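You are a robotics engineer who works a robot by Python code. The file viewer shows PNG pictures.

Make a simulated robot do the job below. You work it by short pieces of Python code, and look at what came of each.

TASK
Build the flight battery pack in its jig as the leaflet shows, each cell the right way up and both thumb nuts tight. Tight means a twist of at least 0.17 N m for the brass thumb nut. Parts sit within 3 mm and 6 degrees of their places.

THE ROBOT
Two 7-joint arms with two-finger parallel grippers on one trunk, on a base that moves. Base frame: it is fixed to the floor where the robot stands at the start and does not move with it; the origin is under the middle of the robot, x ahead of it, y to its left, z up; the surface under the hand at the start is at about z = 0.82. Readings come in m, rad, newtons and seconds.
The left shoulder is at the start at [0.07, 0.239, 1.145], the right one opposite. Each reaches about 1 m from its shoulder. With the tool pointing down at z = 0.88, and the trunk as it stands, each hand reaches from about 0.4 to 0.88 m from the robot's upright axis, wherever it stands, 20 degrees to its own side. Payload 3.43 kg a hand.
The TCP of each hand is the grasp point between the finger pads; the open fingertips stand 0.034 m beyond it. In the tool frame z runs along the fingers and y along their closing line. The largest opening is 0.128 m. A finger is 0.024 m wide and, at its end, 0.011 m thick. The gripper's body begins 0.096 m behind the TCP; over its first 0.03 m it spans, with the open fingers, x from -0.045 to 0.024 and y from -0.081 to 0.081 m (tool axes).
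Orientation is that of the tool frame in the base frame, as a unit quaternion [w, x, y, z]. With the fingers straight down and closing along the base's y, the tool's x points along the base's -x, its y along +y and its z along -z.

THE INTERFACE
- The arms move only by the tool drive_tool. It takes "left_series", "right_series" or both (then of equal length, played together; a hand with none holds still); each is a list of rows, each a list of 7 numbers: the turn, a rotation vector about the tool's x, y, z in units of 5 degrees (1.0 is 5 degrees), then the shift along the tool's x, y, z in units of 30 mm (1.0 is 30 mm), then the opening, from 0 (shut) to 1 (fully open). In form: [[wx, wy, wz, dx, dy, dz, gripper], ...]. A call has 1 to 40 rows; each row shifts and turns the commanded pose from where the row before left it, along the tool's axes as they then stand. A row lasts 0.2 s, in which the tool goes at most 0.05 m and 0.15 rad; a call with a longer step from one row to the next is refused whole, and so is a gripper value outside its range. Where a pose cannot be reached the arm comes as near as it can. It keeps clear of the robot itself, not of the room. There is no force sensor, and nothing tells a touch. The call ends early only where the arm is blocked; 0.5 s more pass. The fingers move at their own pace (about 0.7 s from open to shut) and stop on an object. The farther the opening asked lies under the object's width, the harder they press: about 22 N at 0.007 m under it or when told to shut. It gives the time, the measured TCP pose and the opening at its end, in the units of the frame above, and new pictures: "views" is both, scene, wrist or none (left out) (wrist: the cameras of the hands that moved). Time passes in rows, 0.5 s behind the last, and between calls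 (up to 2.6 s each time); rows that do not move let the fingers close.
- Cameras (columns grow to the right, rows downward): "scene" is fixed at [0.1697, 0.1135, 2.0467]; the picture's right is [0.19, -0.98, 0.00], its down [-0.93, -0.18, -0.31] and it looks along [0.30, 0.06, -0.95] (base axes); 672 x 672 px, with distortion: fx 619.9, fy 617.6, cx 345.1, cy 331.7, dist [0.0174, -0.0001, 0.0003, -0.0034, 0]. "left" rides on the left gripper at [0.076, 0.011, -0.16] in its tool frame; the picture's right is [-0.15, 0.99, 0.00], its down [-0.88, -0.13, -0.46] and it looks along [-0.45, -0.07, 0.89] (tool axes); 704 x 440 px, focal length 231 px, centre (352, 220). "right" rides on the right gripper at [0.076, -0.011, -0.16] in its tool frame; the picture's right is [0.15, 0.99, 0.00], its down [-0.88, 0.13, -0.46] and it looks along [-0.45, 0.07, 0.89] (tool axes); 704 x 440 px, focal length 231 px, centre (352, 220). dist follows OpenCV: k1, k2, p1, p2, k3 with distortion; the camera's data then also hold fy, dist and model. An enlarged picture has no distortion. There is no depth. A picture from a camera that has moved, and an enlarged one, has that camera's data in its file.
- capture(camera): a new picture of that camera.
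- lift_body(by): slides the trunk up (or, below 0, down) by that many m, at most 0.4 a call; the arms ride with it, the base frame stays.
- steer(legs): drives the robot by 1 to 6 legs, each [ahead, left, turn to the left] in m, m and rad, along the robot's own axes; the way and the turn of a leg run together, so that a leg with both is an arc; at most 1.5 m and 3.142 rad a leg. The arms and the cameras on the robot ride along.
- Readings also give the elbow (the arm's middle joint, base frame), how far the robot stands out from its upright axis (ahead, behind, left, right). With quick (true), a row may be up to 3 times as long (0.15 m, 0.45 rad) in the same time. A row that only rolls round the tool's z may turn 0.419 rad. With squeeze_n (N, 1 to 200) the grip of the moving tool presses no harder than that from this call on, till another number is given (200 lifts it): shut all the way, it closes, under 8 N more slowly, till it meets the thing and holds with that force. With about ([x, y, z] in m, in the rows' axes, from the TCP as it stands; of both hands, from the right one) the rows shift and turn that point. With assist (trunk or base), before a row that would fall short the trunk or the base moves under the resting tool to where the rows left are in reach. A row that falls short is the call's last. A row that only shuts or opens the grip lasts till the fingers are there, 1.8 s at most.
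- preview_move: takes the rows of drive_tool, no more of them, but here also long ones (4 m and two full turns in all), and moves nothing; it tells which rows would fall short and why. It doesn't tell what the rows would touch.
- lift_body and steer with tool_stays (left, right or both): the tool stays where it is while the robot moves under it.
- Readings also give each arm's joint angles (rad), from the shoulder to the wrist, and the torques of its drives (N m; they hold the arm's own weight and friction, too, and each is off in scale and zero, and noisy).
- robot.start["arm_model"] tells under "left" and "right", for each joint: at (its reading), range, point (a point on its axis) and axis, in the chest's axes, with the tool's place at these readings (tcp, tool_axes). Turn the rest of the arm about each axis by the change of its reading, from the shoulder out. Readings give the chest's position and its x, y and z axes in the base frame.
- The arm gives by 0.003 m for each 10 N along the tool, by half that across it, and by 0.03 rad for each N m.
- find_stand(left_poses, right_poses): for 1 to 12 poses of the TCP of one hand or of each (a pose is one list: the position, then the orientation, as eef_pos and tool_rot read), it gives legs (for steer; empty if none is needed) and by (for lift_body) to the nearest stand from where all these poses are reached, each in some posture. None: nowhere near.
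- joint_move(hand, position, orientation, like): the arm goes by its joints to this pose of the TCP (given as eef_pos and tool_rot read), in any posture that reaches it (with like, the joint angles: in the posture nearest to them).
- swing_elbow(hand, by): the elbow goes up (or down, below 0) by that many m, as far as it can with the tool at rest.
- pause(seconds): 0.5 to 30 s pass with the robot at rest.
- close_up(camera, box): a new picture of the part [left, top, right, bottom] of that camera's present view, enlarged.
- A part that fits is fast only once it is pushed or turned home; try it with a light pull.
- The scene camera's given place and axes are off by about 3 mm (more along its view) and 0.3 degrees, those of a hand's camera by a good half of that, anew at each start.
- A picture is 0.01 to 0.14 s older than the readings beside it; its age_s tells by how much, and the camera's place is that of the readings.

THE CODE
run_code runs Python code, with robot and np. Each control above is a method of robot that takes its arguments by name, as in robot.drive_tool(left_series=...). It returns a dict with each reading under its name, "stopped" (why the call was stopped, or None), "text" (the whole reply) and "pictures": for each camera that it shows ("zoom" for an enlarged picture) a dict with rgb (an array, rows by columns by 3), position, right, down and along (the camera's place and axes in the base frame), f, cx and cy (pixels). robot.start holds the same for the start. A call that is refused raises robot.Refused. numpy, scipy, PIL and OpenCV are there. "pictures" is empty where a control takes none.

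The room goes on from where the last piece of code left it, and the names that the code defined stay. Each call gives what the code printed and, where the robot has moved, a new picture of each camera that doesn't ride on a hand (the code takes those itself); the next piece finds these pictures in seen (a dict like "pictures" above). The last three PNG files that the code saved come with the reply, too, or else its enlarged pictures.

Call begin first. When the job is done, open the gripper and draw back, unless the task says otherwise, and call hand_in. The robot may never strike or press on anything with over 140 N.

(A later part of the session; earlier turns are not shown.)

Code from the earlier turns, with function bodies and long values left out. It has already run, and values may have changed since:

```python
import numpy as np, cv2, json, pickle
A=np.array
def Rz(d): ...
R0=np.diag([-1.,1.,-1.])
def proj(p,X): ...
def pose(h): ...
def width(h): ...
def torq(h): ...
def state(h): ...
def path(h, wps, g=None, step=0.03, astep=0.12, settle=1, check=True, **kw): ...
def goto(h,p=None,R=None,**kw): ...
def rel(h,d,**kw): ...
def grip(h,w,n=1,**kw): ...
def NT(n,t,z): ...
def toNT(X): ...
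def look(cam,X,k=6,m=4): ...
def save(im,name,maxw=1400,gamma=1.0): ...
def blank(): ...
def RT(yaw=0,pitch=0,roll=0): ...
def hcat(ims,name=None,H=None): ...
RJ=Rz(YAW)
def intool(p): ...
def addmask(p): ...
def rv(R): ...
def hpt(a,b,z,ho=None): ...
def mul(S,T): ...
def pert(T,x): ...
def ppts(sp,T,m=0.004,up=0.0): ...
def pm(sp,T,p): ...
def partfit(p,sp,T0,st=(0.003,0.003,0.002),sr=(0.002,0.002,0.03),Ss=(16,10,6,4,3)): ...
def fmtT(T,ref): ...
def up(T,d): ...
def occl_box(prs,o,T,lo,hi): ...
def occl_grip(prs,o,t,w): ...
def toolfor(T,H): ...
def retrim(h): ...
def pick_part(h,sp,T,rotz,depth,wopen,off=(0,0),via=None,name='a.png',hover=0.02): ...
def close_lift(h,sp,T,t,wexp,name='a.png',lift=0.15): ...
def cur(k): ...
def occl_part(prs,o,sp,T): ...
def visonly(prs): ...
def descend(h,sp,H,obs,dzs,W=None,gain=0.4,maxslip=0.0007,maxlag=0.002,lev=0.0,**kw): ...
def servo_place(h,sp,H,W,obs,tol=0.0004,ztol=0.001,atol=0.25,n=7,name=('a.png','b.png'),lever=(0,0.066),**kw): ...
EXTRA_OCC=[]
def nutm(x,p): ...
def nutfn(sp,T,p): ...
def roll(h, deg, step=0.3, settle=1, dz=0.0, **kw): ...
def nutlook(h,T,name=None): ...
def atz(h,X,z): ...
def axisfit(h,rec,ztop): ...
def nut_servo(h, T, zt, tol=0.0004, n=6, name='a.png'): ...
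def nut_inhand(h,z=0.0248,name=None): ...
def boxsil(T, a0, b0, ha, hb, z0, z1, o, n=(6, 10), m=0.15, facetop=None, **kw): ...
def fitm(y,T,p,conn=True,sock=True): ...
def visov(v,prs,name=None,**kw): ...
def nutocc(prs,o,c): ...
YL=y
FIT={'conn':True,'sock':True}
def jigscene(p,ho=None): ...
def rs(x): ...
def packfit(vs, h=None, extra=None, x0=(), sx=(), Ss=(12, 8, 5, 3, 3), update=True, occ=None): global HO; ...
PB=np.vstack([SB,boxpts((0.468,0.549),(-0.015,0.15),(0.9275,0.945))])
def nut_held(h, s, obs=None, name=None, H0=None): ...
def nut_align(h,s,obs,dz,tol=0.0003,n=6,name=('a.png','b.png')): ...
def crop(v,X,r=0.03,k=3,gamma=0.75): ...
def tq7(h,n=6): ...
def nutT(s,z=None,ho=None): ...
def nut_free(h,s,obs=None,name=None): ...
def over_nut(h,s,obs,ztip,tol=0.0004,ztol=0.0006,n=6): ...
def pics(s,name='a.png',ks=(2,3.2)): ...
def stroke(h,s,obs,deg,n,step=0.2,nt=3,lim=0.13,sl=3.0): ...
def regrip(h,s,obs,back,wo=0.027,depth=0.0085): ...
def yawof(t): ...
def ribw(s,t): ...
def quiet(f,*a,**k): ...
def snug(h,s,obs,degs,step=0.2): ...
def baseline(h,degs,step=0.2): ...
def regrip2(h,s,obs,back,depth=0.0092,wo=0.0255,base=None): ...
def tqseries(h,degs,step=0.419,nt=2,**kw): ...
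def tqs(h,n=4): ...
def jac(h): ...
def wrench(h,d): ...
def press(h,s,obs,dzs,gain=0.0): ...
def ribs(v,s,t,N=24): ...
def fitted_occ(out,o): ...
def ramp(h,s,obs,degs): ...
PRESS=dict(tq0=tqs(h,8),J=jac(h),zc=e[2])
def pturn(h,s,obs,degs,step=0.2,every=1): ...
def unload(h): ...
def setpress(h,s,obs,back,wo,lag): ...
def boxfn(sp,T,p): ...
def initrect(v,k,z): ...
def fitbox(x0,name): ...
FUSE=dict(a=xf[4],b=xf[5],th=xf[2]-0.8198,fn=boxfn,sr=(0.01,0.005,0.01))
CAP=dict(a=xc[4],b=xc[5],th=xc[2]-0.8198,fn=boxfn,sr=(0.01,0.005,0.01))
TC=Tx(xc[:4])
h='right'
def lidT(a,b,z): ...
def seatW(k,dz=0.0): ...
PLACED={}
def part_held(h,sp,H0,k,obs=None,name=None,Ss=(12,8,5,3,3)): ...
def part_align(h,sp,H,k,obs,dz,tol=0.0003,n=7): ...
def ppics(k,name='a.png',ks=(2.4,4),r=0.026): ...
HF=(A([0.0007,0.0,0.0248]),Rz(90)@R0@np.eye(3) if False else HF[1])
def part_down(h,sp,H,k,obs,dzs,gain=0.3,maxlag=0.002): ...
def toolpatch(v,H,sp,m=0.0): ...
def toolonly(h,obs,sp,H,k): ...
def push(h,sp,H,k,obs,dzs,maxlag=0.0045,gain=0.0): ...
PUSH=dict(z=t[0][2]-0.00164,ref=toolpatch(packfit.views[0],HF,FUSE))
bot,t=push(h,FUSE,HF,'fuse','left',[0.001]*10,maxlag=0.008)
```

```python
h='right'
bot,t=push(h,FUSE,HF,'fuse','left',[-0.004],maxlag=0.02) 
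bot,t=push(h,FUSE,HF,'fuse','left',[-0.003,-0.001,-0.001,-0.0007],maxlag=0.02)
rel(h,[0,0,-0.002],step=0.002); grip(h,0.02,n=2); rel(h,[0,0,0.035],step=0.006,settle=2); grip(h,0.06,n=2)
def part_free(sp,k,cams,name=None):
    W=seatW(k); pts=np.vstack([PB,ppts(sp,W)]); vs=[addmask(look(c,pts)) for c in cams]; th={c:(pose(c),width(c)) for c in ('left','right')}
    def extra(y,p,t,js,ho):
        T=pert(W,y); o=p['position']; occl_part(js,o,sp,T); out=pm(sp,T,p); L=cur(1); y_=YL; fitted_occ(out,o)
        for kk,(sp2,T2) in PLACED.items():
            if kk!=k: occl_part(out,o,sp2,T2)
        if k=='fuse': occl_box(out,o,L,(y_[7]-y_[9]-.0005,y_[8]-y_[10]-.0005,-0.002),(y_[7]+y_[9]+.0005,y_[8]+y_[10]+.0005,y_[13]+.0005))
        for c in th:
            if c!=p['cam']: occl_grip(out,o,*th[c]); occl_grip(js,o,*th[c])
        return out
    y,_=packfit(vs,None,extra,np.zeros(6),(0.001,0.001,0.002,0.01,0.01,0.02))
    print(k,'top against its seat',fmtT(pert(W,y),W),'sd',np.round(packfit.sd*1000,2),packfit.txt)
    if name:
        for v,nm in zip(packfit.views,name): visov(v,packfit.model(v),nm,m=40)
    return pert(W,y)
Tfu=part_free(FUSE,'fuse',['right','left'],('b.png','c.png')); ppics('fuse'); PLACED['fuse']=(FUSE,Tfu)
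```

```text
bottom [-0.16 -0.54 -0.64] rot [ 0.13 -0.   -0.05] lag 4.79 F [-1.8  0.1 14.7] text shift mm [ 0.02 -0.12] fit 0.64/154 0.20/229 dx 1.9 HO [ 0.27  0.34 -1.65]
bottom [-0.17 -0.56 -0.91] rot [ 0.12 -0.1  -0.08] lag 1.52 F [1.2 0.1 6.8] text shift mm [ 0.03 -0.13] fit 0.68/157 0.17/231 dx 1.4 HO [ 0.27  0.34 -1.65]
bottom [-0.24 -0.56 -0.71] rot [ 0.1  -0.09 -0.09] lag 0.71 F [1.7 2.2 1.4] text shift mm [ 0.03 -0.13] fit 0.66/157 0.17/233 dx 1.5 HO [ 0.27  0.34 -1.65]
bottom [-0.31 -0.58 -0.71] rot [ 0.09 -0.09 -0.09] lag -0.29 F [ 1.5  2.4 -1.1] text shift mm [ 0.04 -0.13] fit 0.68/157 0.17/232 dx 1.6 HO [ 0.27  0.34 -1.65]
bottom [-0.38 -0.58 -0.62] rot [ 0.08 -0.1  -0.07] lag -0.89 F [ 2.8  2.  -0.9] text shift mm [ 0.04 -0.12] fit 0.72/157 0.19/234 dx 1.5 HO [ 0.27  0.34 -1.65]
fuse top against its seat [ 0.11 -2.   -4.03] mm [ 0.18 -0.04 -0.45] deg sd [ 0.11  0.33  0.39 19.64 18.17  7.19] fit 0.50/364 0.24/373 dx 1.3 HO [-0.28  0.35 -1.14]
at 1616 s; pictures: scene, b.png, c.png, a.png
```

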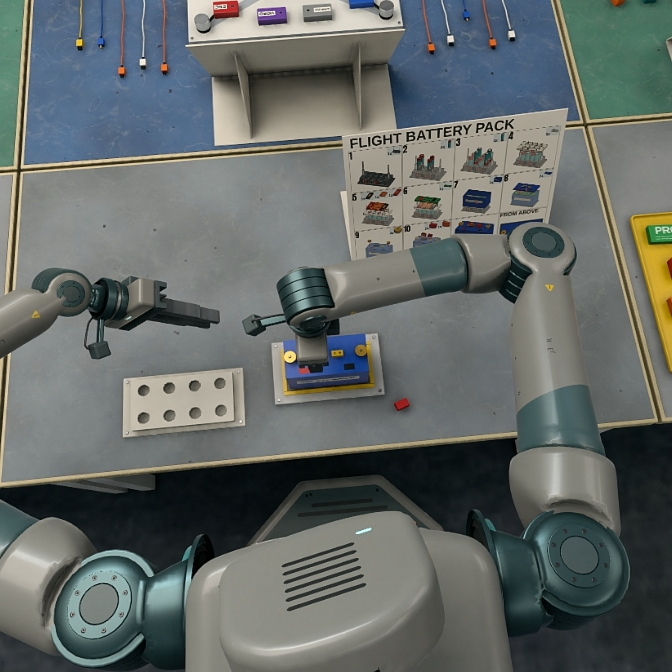

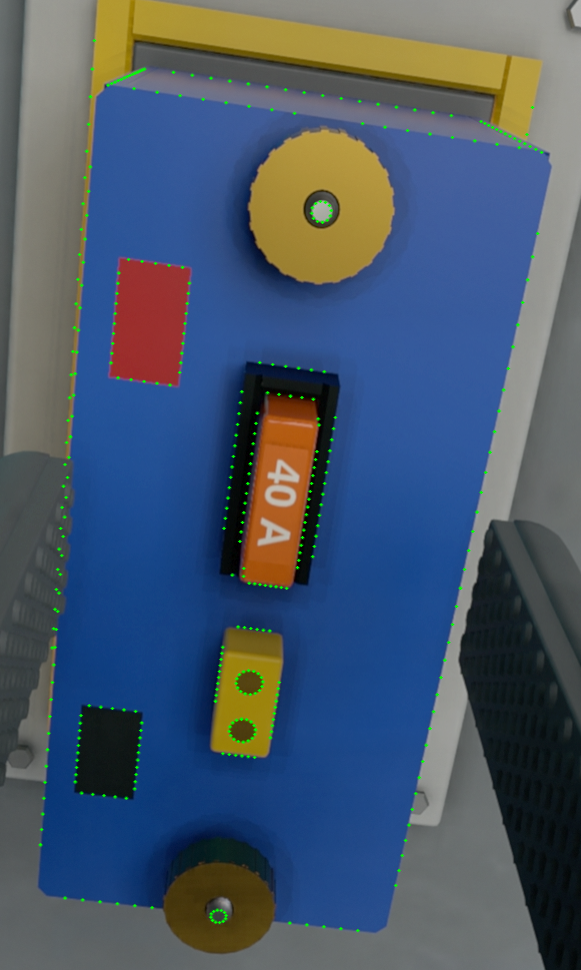

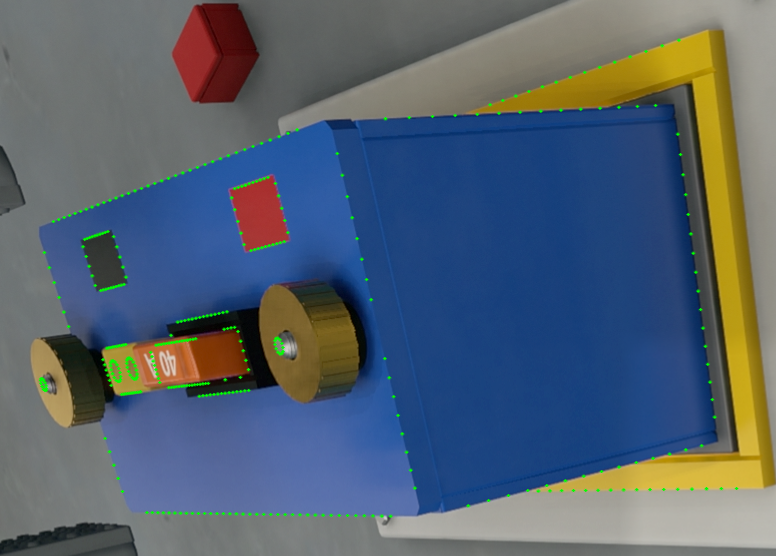

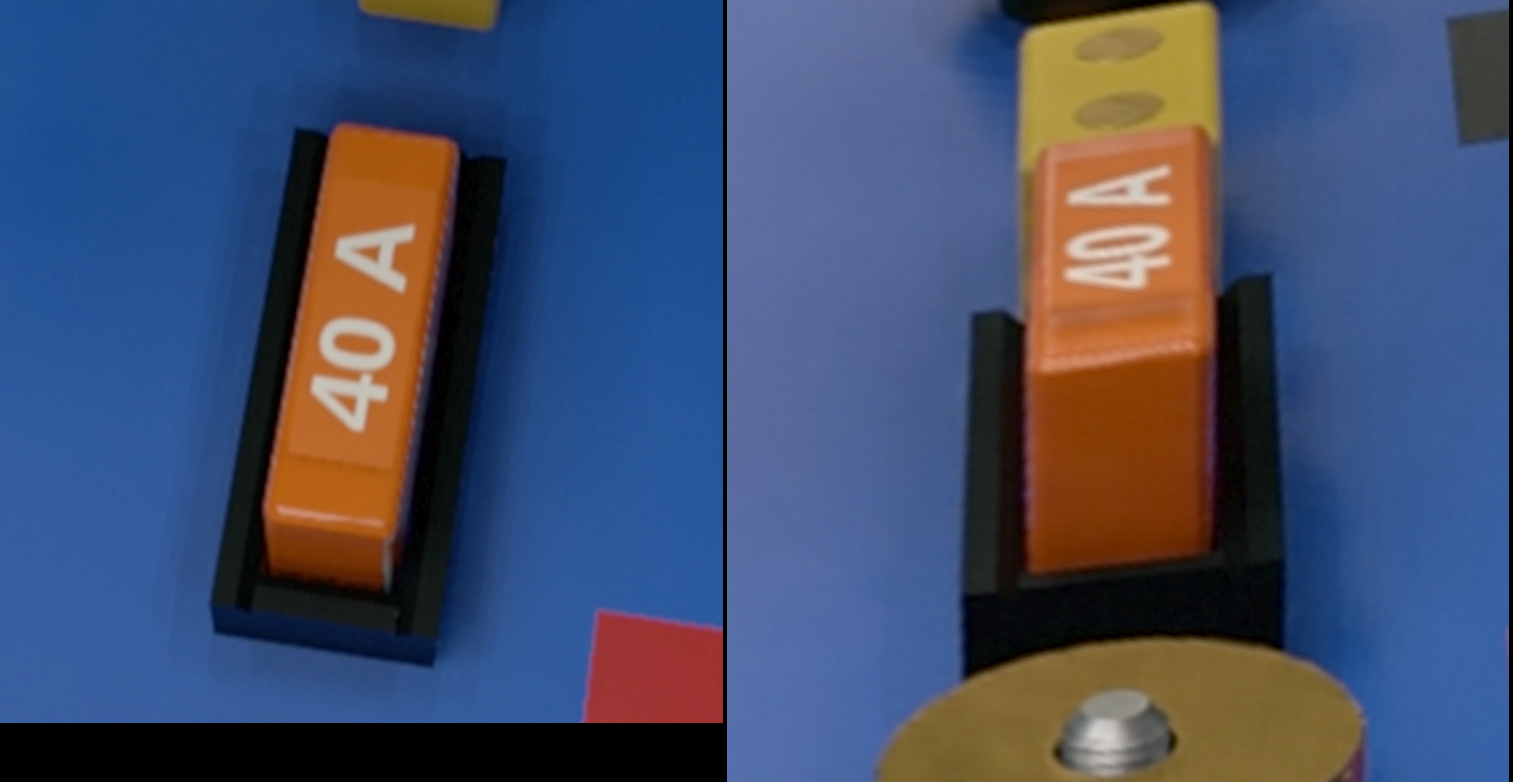

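```python
PLACED['fuse']=(FUSE,seatW('fuse')); FIT['sock']=True
def placed_occ(out,o):
    for kk,(sp2,T2) in PLACED.items(): occl_part(out,o,dict(sp2,a=sp2['a']+0.0003,occ=0.001),T2)
EXTRA_OCC[:]=[fitted_occ,placed_occ]
h='right'; retrim(h); grip(h,0.03)
path(h,[(hpt(0,0.02,1.04),RT(-90)),(NT(0.47,-0.08,1.03),RT(-70))],settle=1); retrim(h)
TC2,t,G=pick_part(h,CAP,TC,-90,0.009,0.03)
print(fmtT(TC2,TC)); state(h); blank()
```

```text
right p [0.4252 0.0497 0.8908] ypr [-53.59  -0.1   -0.2 ] w 0.0299 q [ 1.06  0.65 -1.67  2.35 -2.15  1.57 -0.21]
tool-wanted (tool axes) [ -0.58  -0.08 -32.4 ] mm [ 0.04 -0.04 -0.09] deg fit 0.14/53 part z 0.8337 err [0. 0. 0.]
tool-wanted (tool axes) [  0.13   0.12 -21.16] mm [ 0.   -0.07 -0.21] deg fit 0.10/53 part z 0.8335 err [-1.   0.3  1. ]
tool-wanted (tool axes) [-0.15  1.39 -3.19] mm [ 0.05 -0.04  0.26] deg fit 0.20/53 part z 0.8340 err [1.1 1.1 1.2]
tool-wanted (tool axes) [-0.02  0.15 -0.22] mm [ 0.14 -0.03  0.28] deg fit 0.19/53 part z 0.8343 err [0.2 0.8 2.2]
[-0.69  0.18 -0.1 ] mm [ 0.    0.   -0.25] deg
right p [0.4237 0.0502 0.86  ] ypr [-54.   -0.1  -0.2] w 0.0299 q [ 1.01  0.65 -1.7   2.29 -2.22  1.53 -0.23]
at 1625 s; pictures: scene, a.png, z.png
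```

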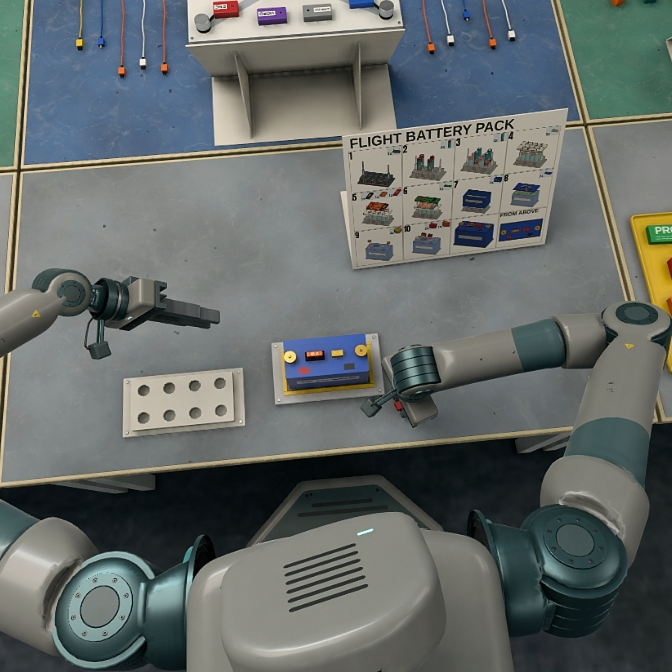

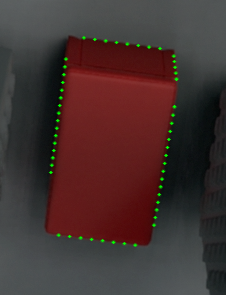

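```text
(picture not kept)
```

```python
h='right'
HC_=close_lift(h,CAP,TC2,t,0.0152,lift=0.14); print(HC_[0]*1000,rv(HC_[1]@(Rz(-90)@R0)))
w=toolfor(seatW('cap',0.03),HC_)
retrim(h); path(h,[(NT(0.47,-0.04,1.03),RT(-80)),up(w,0.03)],settle=2); retrim(h); goto(h,*w,settle=2); state(h)
bot,T,H1,t=part_held(h,CAP,HC_,'cap','left',('b.png','c.png')); print(H1[0]*1000)
```

```text
width 0.0152
in hand change [ 0.34 -0.08 -0.33] mm [-0.    0.    0.11] deg fit 0.10/17 w 0.0152
[-0.038   0.0585 25.5507] [-0.1376  0.0316 -0.3929]
right p [0.4736 0.1886 0.9979] ypr [-74.15  -0.02  -0.41] w 0.0152 q [ 1.26  0.34 -1.5   2.1  -1.83  1.69  0.16]
bottom-seat [-0.36 -0.59 30.53] rot [-0.28  0.1  -0.3 ] slip [-0.06  0.16  0.56] mm [-0.2   0.02  0.04] deg fit 0.35/199 0.24/321 dx 1.5 HO [-0.35  0.1  -1.17] err [-0.2 -1.4  0.4] w 0.0152
[ 0.1171 -0.0011 24.9874]
at 1632 s; pictures: scene, a.png, b.png, c.png
```

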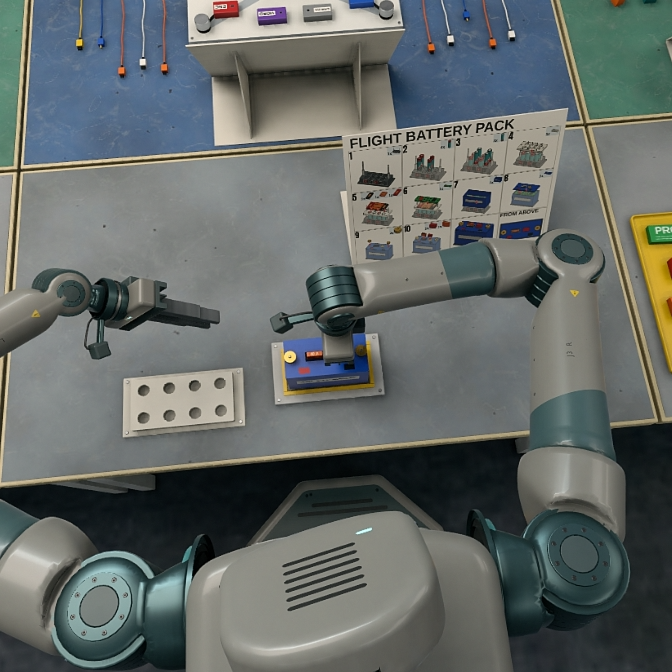

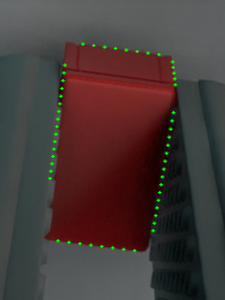

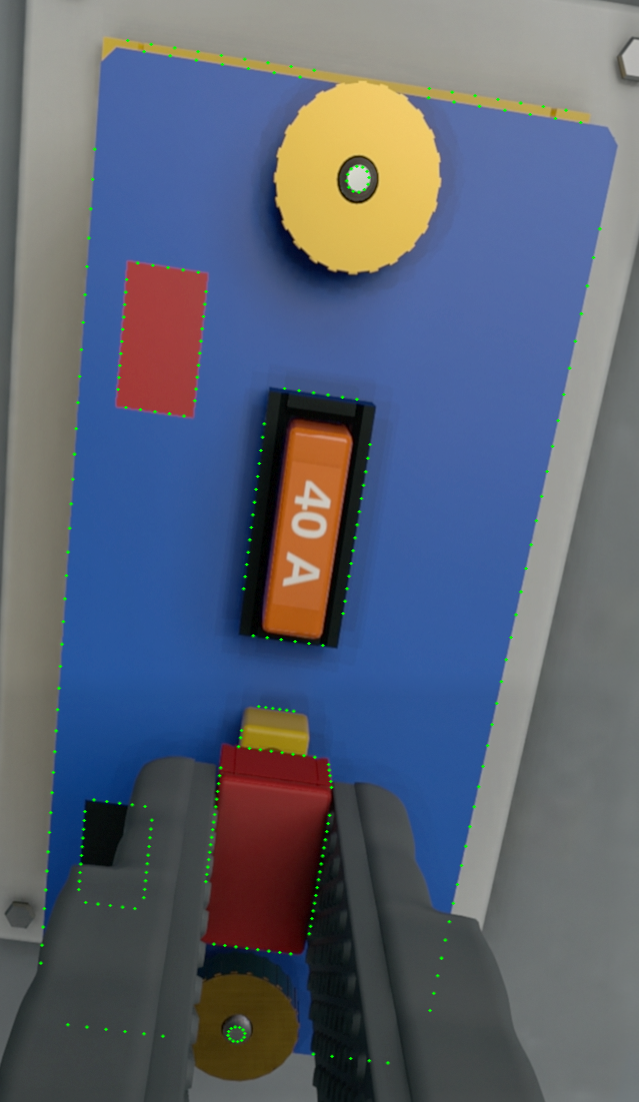

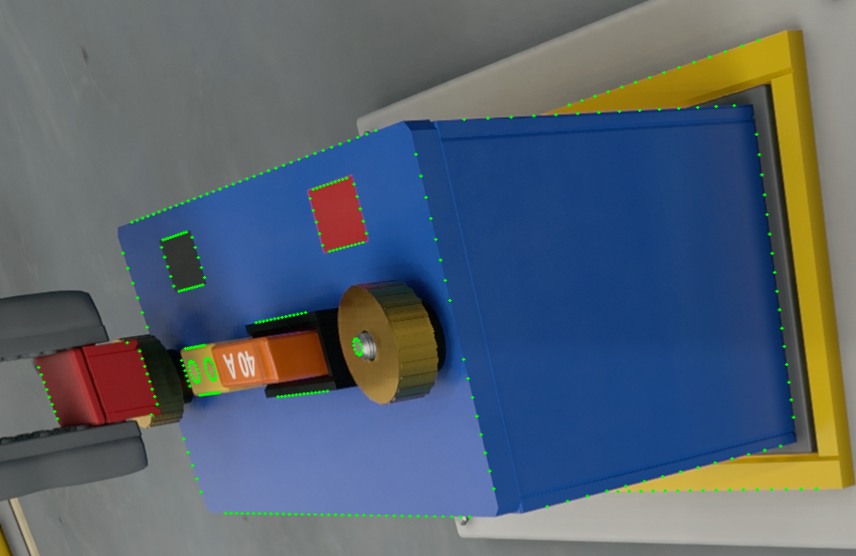

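```python
HC_=(A([0.00012,-0.0001,0.0250]),HC_[1])
bot,T,H1,t=part_align(h,CAP,HC_,'cap','left',0.0148); print(H1[0]*1000); ppics('cap',ks=(2.4,4.4))
hcat([visov(v,pm(CAP,T,v)+fitm(YL,cur(1),v,sock=False),k=kk,m=15) for v,kk in zip(packfit.views,(3,4))],'b.png'); blank()
```

```text
bottom-seat [-0.38 -0.55 30.61] rot [-0.2   0.1  -0.32] slip [0.07 0.03 0.14] mm [-0.14  0.02  0.03] deg fit 0.37/199 0.24/320 dx 1.5 HO [-0.36  0.05 -1.22] err [-0.2 -1.4  0.4] w 0.0152
bottom-seat [-0.03  0.36 16.58] rot [-0.36  0.13 -0.31] slip [ 0.03 -0.06 -0.25] mm [-0.09  0.   -0.01] deg fit 0.31/187 0.21/286 dx 1.5 HO [-0.39  0.12 -1.61] err [-0.5  0.  -1.5] w 0.0152
bottom-seat [-0.09  0.12 15.46] rot [-0.38  0.04 -0.3 ] slip [-0.02  0.09  0.17] mm [-0.22  0.01  0.01] deg fit 0.34/197 0.22/282 dx 1.9 HO [-0.37 -0.18 -1.28] err [-0.9  0.   1.6] w 0.0152
[ 0.188  -0.012  24.9405]
at 1633 s; pictures: scene, a.png, b.png, z.png
```

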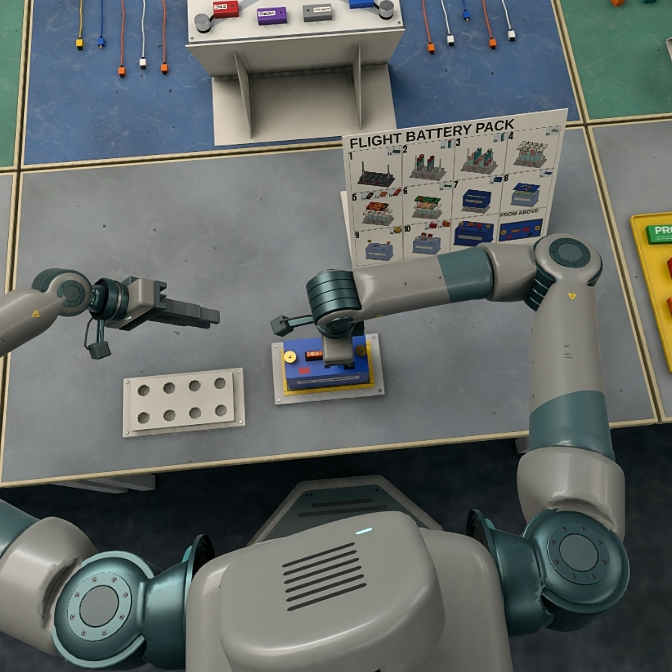

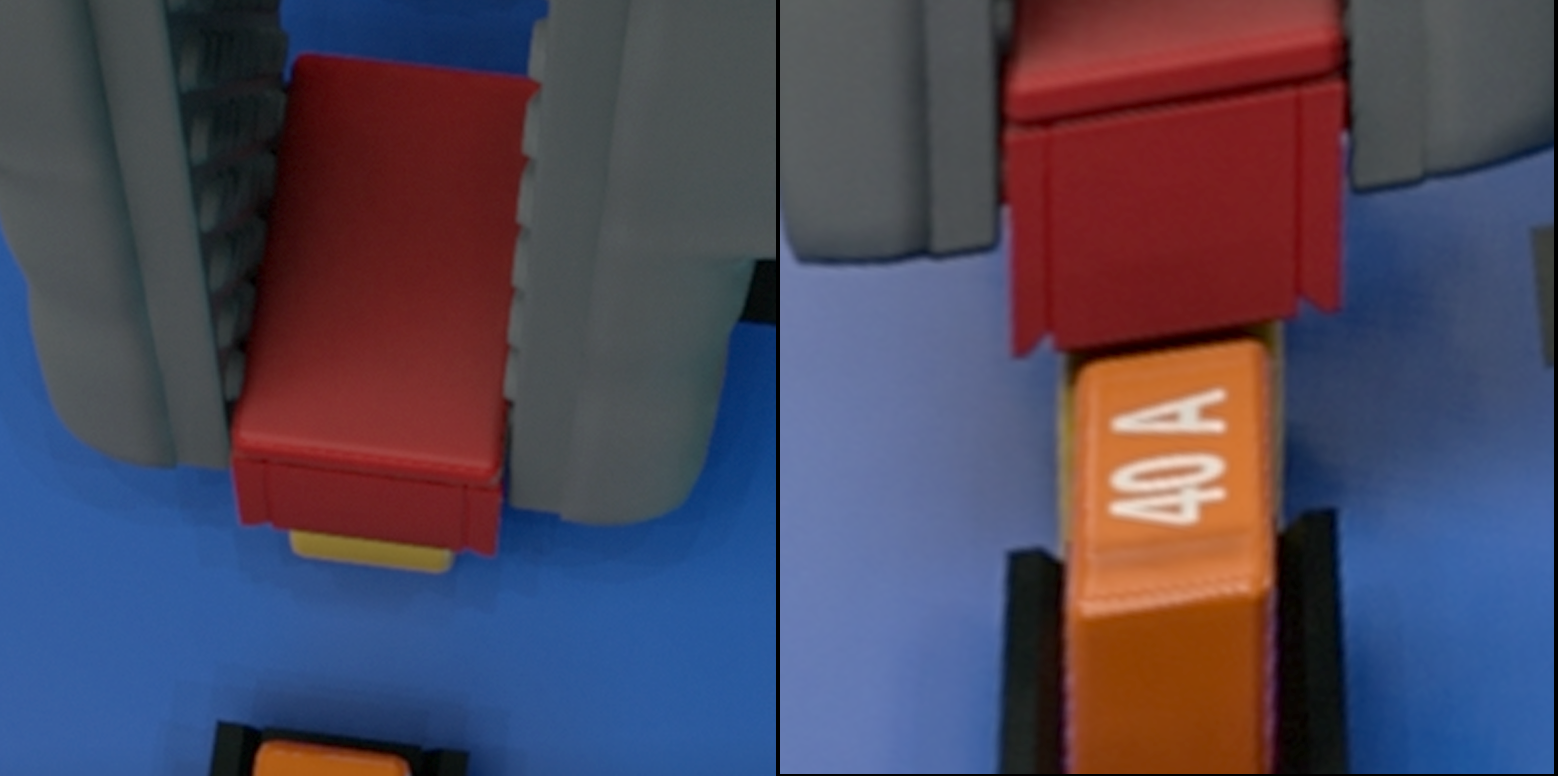

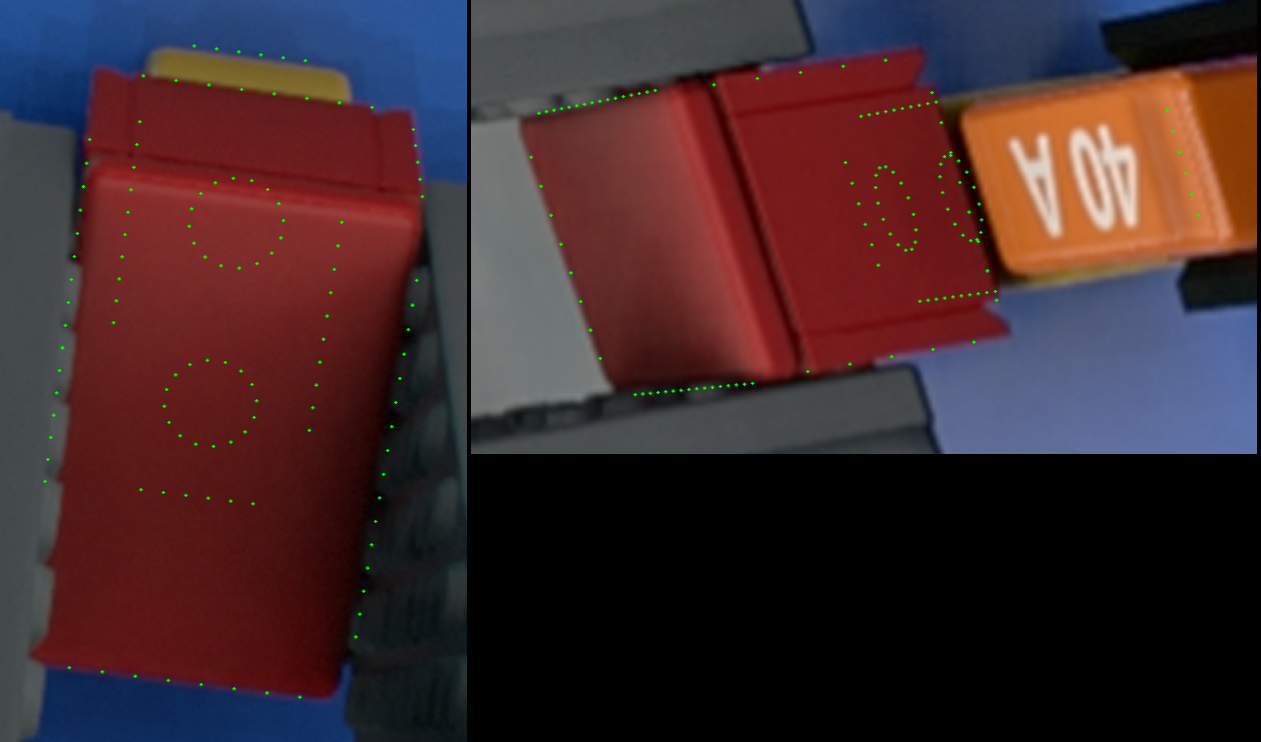

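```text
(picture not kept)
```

```python
def push(h,sp,H,k,obs,dzs,maxlag=0.0045,gain=0.0,zmin=-0.0012):
    bot=np.zeros(3)
    for dz in dzs:
        d=-bot*gain; d[2]=-dz
        rel(h,RJ@d,step=0.002,settle=2); PUSH['z']-=dz; W=wrench(h,torq(h)-PRESS['tq0']); bot,t,a=toolonly(h,obs,sp,H,k); lag=t[0][2]-PUSH['z']; txt=packfit.txt
        H1=partfit(intool(packfit.views[0]),sp,H,st=(0.0001,0.0002,0.002),sr=(0.001,0.001,0.003),Ss=(8,5,3)); sl=(H[0]-H1[0])[2]
        print('bottom',np.round(bot*1000,2),'rot',a,'lag %.2f'%(lag*1000),'F',np.round(toNT(W[:3]),1),'slip z %.2f'%(sl*1000),txt)
        if lag>maxlag or bot[2]<zmin or abs(sl)>0.0015: print('HALT'); break
    return bot,t
h='right'
PRESS.update(tq0=tqs(h,6),J=jac(h)); bot,t,a=toolonly(h,'left',CAP,HC_,'cap'); PUSH=dict(z=t[0][2]); print(np.round(bot*1000,2))
bot,t=push(h,CAP,HC_,'cap','left',[0.0015]*6,maxlag=0.003,gain=0.3); ppics('cap','b.png',ks=(2.4,4.4)); blank()
```

```text
[-0.18  0.21 15.44]
bottom [-2.22 -0.48 13.19] rot [ 0.04  0.14 -0.34] lag -0.75 F [ 0.5 -0.6 -0.2] slip z 0.03 fit 0.21/73 0.21/263 dx 1.5 HO [-0.39 -0.23 -1.76]
bottom [ 1.3  -0.34 12.63] rot [ 0.06  0.13 -0.36] lag 0.18 F [-0.4  0.2  0.9] slip z 0.04 fit 0.35/163 0.22/262 dx 1.6 HO [-0.38 -0.21 -1.45]
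bottom [ 0.49 -0.29 10.77] rot [ 0.09  0.1  -0.34] lag -0.17 F [ 0.4 -0.6  0.9] slip z 0.30 fit 0.37/154 0.21/261 dx 1.6 HO [-0.35 -0.22 -0.89]
bottom [ 0.5  -0.11  8.68] rot [ 0.05  0.12 -0.35] lag -0.76 F [ 0.2 -0.1  0.4] slip z 0.17 fit 0.46/153 0.19/263 dx 1.6 HO [-0.35 -0.24 -0.97]
bottom [ 0.48 -0.06  7.93] rot [ 0.08  0.11 -0.39] lag -0.02 F [0.6 0.7 0.7] slip z 0.19 fit 0.36/153 0.20/261 dx 1.5 HO [-0.41 -0.27 -2.04]
bottom [0.53 0.   6.14] rot [ 0.05  0.05 -0.35] lag -0.30 F [ 0.1  0.4 -0.1] slip z 0.17 fit 0.36/152 0.18/259 dx 1.9 HO [-0.37 -0.25 -1.32]
at 1641 s; pictures: scene, b.png, z.png
```

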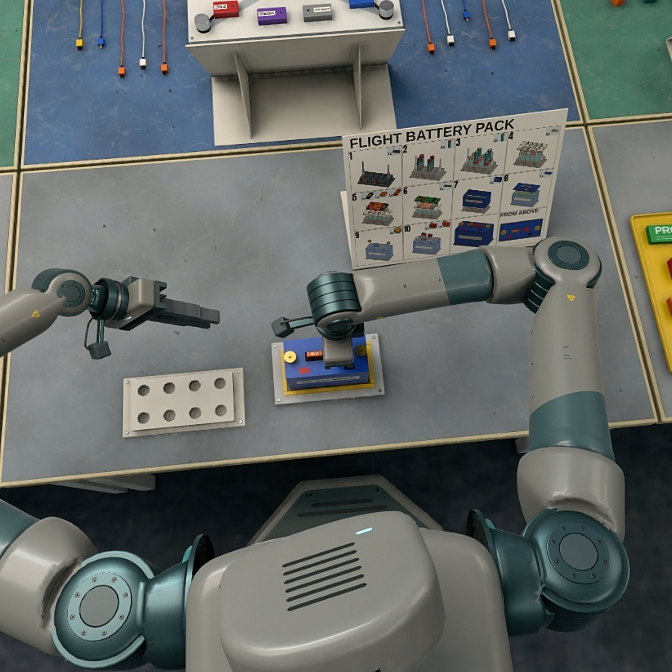

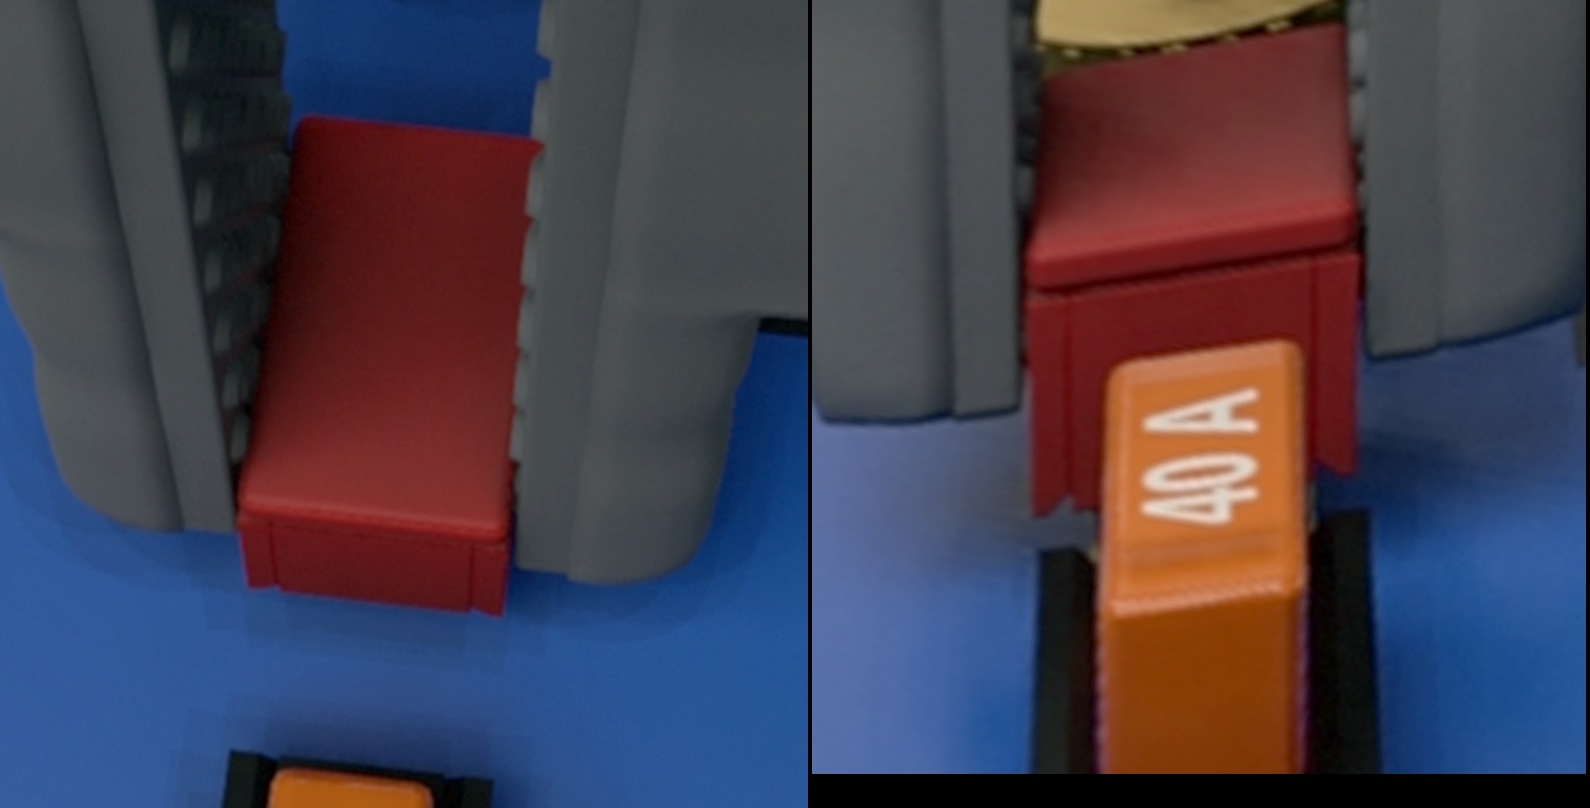

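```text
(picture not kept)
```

```python
bot,t=push(h,CAP,HC_,'cap','left',[0.001]*3,maxlag=0.006,gain=0.25)
bot,t=push(h,CAP,HC_,'cap','left',[0.001]*12,maxlag=0.007,zmin=-0.002); ppics('cap','b.png',ks=(2.4,4.4)); blank()
```

```text
bottom [0.53 0.03 5.18] rot [ 0.05  0.12 -0.36] lag -0.26 F [ 0.5 -0.1  1.1] slip z 0.20 fit 0.38/155 0.18/258 dx 1.6 HO [-0.35 -0.27 -0.93]
bottom [0.52 0.07 4.39] rot [ 0.05  0.07 -0.35] lag -0.05 F [1.2 0.9 0.5] slip z 0.20 fit 0.36/151 0.19/258 dx 1.6 HO [-0.37 -0.3  -1.17]
bottom [0.5  0.09 3.49] rot [ 0.06 -0.   -0.36] lag 0.05 F [1.  0.4 0.5] slip z 0.23 fit 0.34/154 0.18/259 dx 1.6 HO [-0.35 -0.32 -1.13]
bottom [-0.35  0.16  2.59] rot [ 0.07  0.08 -0.36] lag 0.14 F [ 1.5 -0.8  0.5] slip z 0.18 fit 0.36/152 0.17/258 dx 1.5 HO [-0.36 -0.33 -1.44]
bottom [-0.37  0.27  1.69] rot [ 0.06  0.12 -0.37] lag 0.25 F [1.  1.2 0.4] slip z 0.17 fit 0.39/155 0.18/257 dx 1.4 HO [-0.38 -0.29 -1.77]
bottom [-0.35  0.26  0.95] rot [ 0.    0.05 -0.38] lag 0.51 F [1.1 1.  0.8] slip z 0.18 fit 0.40/152 0.17/256 dx 1.5 HO [-0.38 -0.33 -1.54]
bottom [-0.35  0.3   0.27] rot [ 0.07  0.05 -0.38] lag 0.82 F [1.7 0.9 0.8] slip z 0.12 fit 0.43/152 0.20/258 dx 1.5 HO [-0.39 -0.33 -1.72]
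bottom [0.04 0.02 0.39] rot [ 0.05 -0.08 -0.35] lag 1.95 F [-0.  -1.2  5.1] slip z 0.12 fit 0.44/152 0.20/256 dx 1.9 HO [-0.34 -0.34 -1.05]
bottom [ 0.16 -0.1   0.54] rot [ 0.04 -0.07 -0.33] lag 3.09 F [ 0.2 -0.5  7.7] slip z 0.12 fit 0.42/155 0.17/259 dx 2.0 HO [-0.34 -0.35 -0.94]
bottom [ 0.16 -0.11  0.52] rot [ 0.05 -0.06 -0.33] lag 4.08 F [ 0.5 -0.2  9.6] slip z 0.12 fit 0.44/155 0.18/259 dx 1.9 HO [-0.32 -0.35 -0.9 ]
bottom [ 0.16 -0.11  0.51] rot [ 0.05 -0.07 -0.33] lag 5.07 F [ 0.3 -2.  13. ] slip z 0.13 fit 0.44/156 0.19/259 dx 1.9 HO [-0.33 -0.36 -0.92]
bottom [ 0.16 -0.1   0.47] rot [ 0.05 -0.07 -0.32] lag 6.02 F [-1.3 -2.5 16. ] slip z 0.15 fit 0.46/152 0.17/258 dx 1.9 HO [-0.4  -0.36 -1.48]
bottom [ 0.17 -0.11  0.44] rot [ 0.05 -0.06 -0.32] lag 7.00 F [ 0.3 -1.7 17. ] slip z 0.13 fit 0.49/152 0.16/259 dx 1.8 HO [-0.4  -0.35 -1.56]
bottom [ 0.17 -0.12  0.48] rot [ 0.05 -0.08 -0.31] lag 8.03 F [-1.4 -3.7 19.8] slip z 0.14 fit 0.44/155 0.17/259 dx 1.9 HO [-0.38 -0.34 -1.56]
HALT
b.png scaled by 0.9931719428926132
at 1651 s; pictures: scene, b.png, z.png
```

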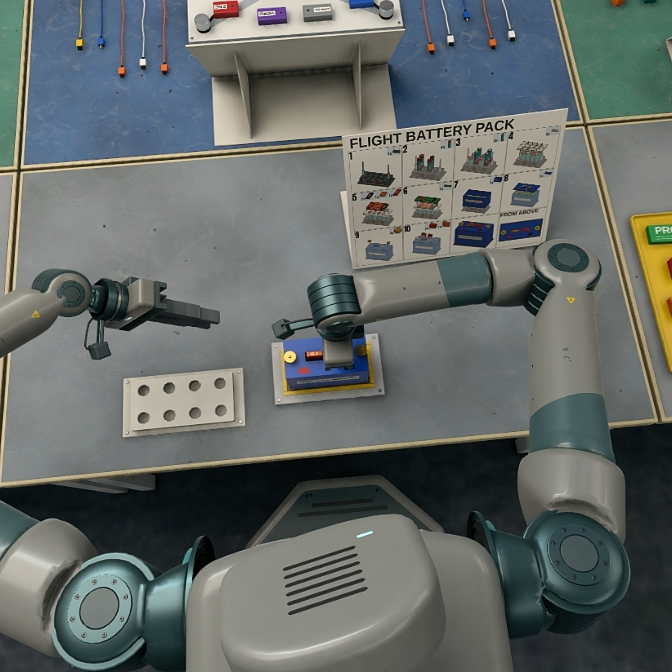

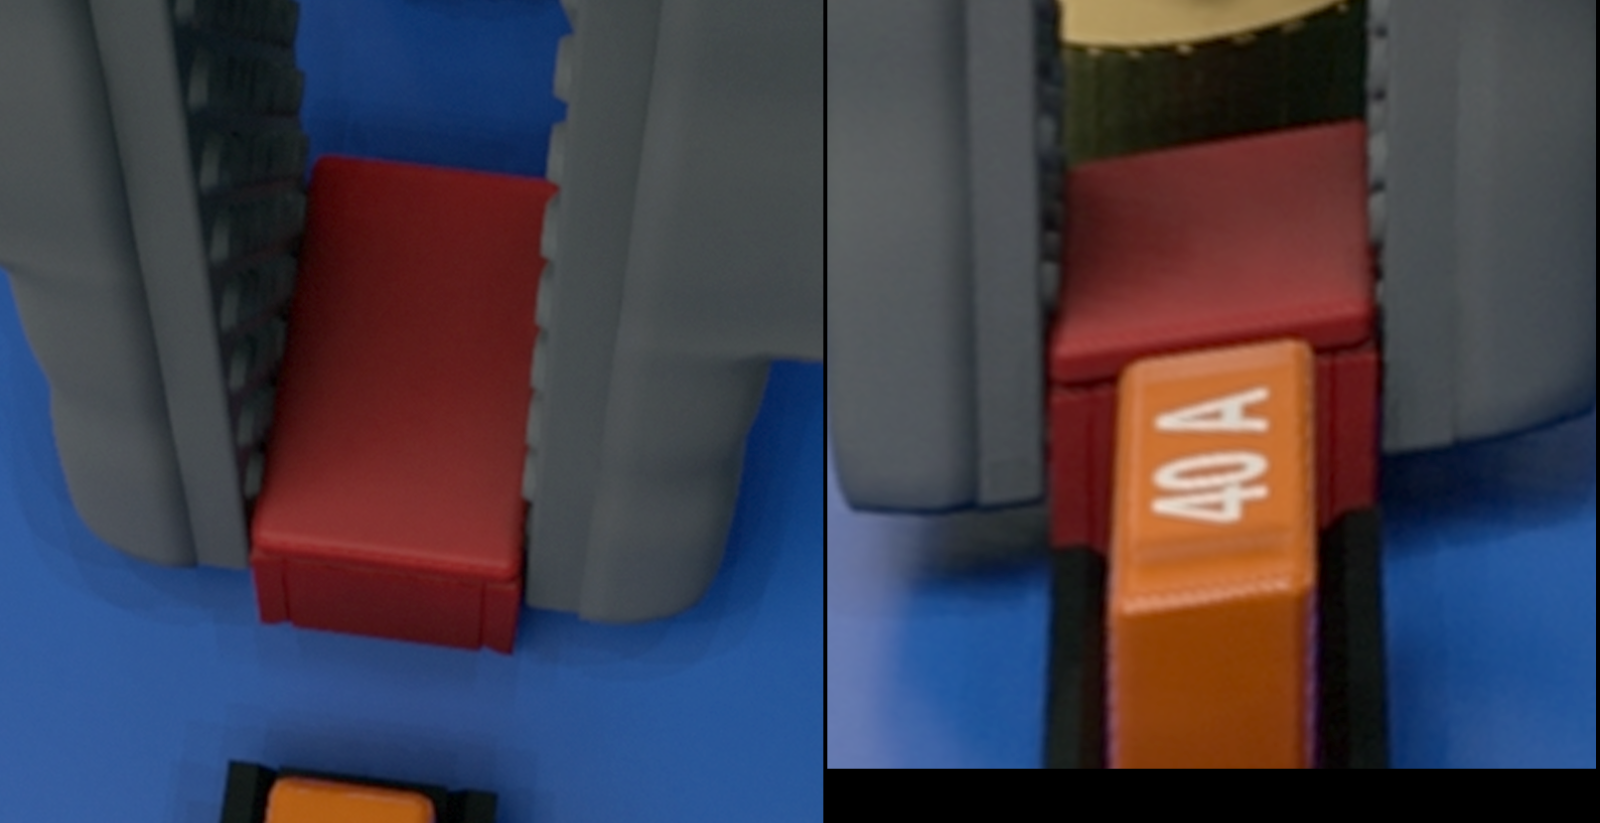

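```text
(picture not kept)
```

```python
bot,t=push(h,CAP,HC_,'cap','left',[-0.004,-0.003,-0.001,-0.0007,-0.0005],maxlag=0.02,zmin=-0.002); ppics('cap','b.png',ks=(2.4,4.4)); blank()
```

```text
bottom [ 0.16 -0.11  0.48] rot [ 0.04 -0.04 -0.31] lag 4.04 F [ 0.9 -0.1  8.8] slip z 0.12 fit 0.44/155 0.16/258 dx 1.9 HO [-0.37 -0.33 -1.5 ]
bottom [ 0.16 -0.11  0.49] rot [ 0.05  0.   -0.32] lag 1.05 F [ 0.3 -0.   1.5] slip z 0.17 fit 0.41/154 0.19/259 dx 1.9 HO [-0.25 -0.35 -0.97]
bottom [ 0.15 -0.11  0.47] rot [ 0.06 -0.02 -0.33] lag 0.03 F [0.8 0.4 1.6] slip z 0.13 fit 0.44/152 0.17/260 dx 1.8 HO [-0.21 -0.37 -0.82]
bottom [ 0.15 -0.13  0.46] rot [ 0.06 -0.02 -0.33] lag -0.68 F [ 0.5  0.3 -1.8] slip z 0.23 fit 0.51/153 0.17/259 dx 1.7 HO [-0.21 -0.37 -0.82]
bottom [ 0.14 -0.11  0.46] rot [ 0.06 -0.02 -0.34] lag -1.19 F [ 1.   0.2 -1.1] slip z 0.12 fit 0.48/152 0.19/260 dx 1.7 HO [-0.21 -0.39 -0.8 ]
b.png scaled by 0.9931719428926132
at 1654 s; pictures: scene, b.png, z.png
```

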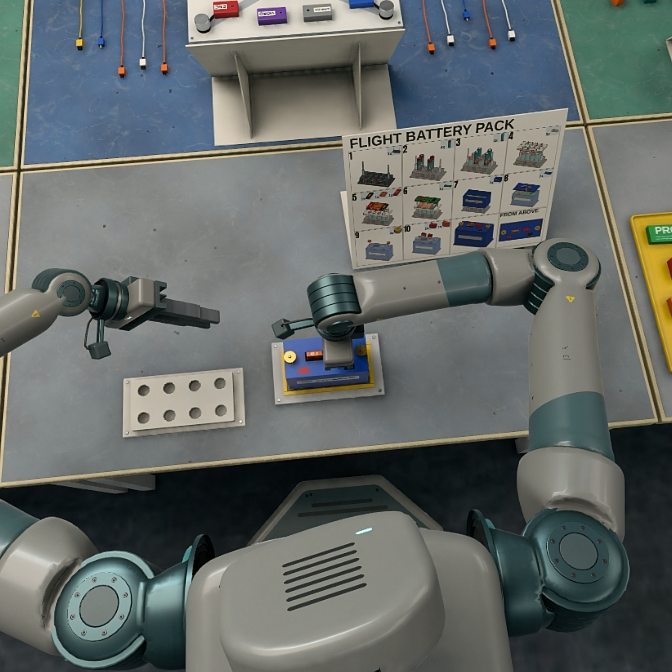

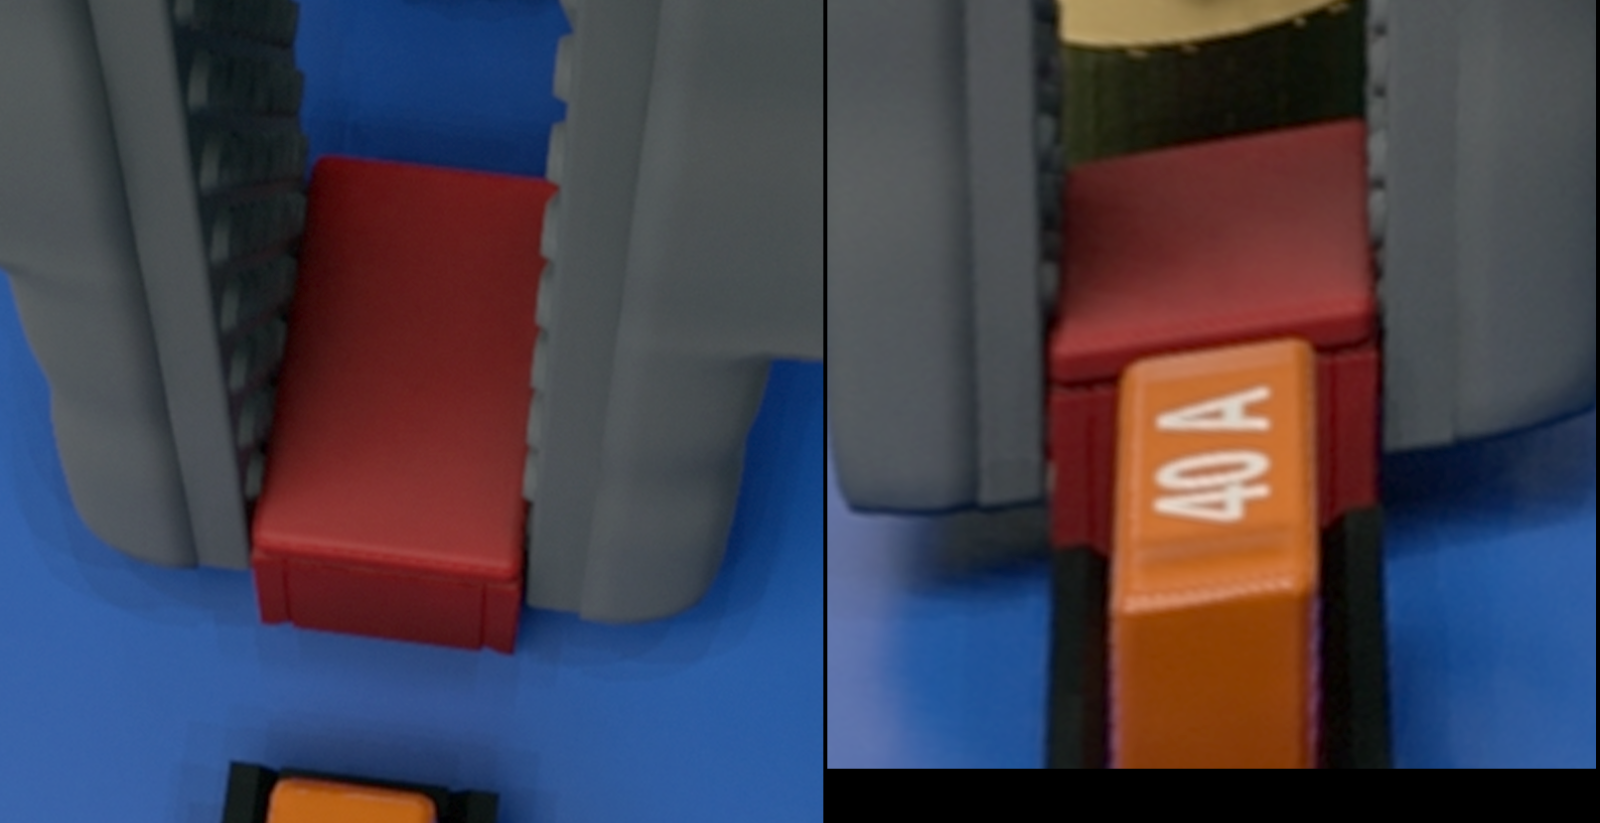

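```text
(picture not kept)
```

```python
h='right'
rel(h,[0,0,-0.002],step=0.002); grip(h,0.026,n=2); rel(h,[0,0,0.04],step=0.006,settle=1); grip(h,0.12,n=2); retrim(h)
PLACED['cap']=(CAP,seatW('cap')); FIT['conn']=False
VE=[]
for (n_,t_,z_,R_) in [(0.51,0.05,1.03,RT(-90)),(0.50,0.07,1.03,RT(0)),(0.43,0.07,1.02,RT(0,-20))]:
    goto(h,NT(n_,t_,z_),R_,settle=2); retrim(h); VE.append(addmask(look(h,np.vstack([PB,ppts(FUSE,seatW('fuse'))]))))
VE.append(addmask(look('left',np.vstack([PB,ppts(FUSE,seatW('fuse'))]))))
save(cv2.rotate(VE[2]['rgb'],cv2.ROTATE_180),'a.png',gamma=0.8); save(cv2.rotate(VE[1]['rgb'],cv2.ROTATE_180),'b.png',gamma=0.8); save(VE[3],'c.png',gamma=0.8)
```

```text
at 1665 s; pictures: scene, a.png, b.png, c.png
```

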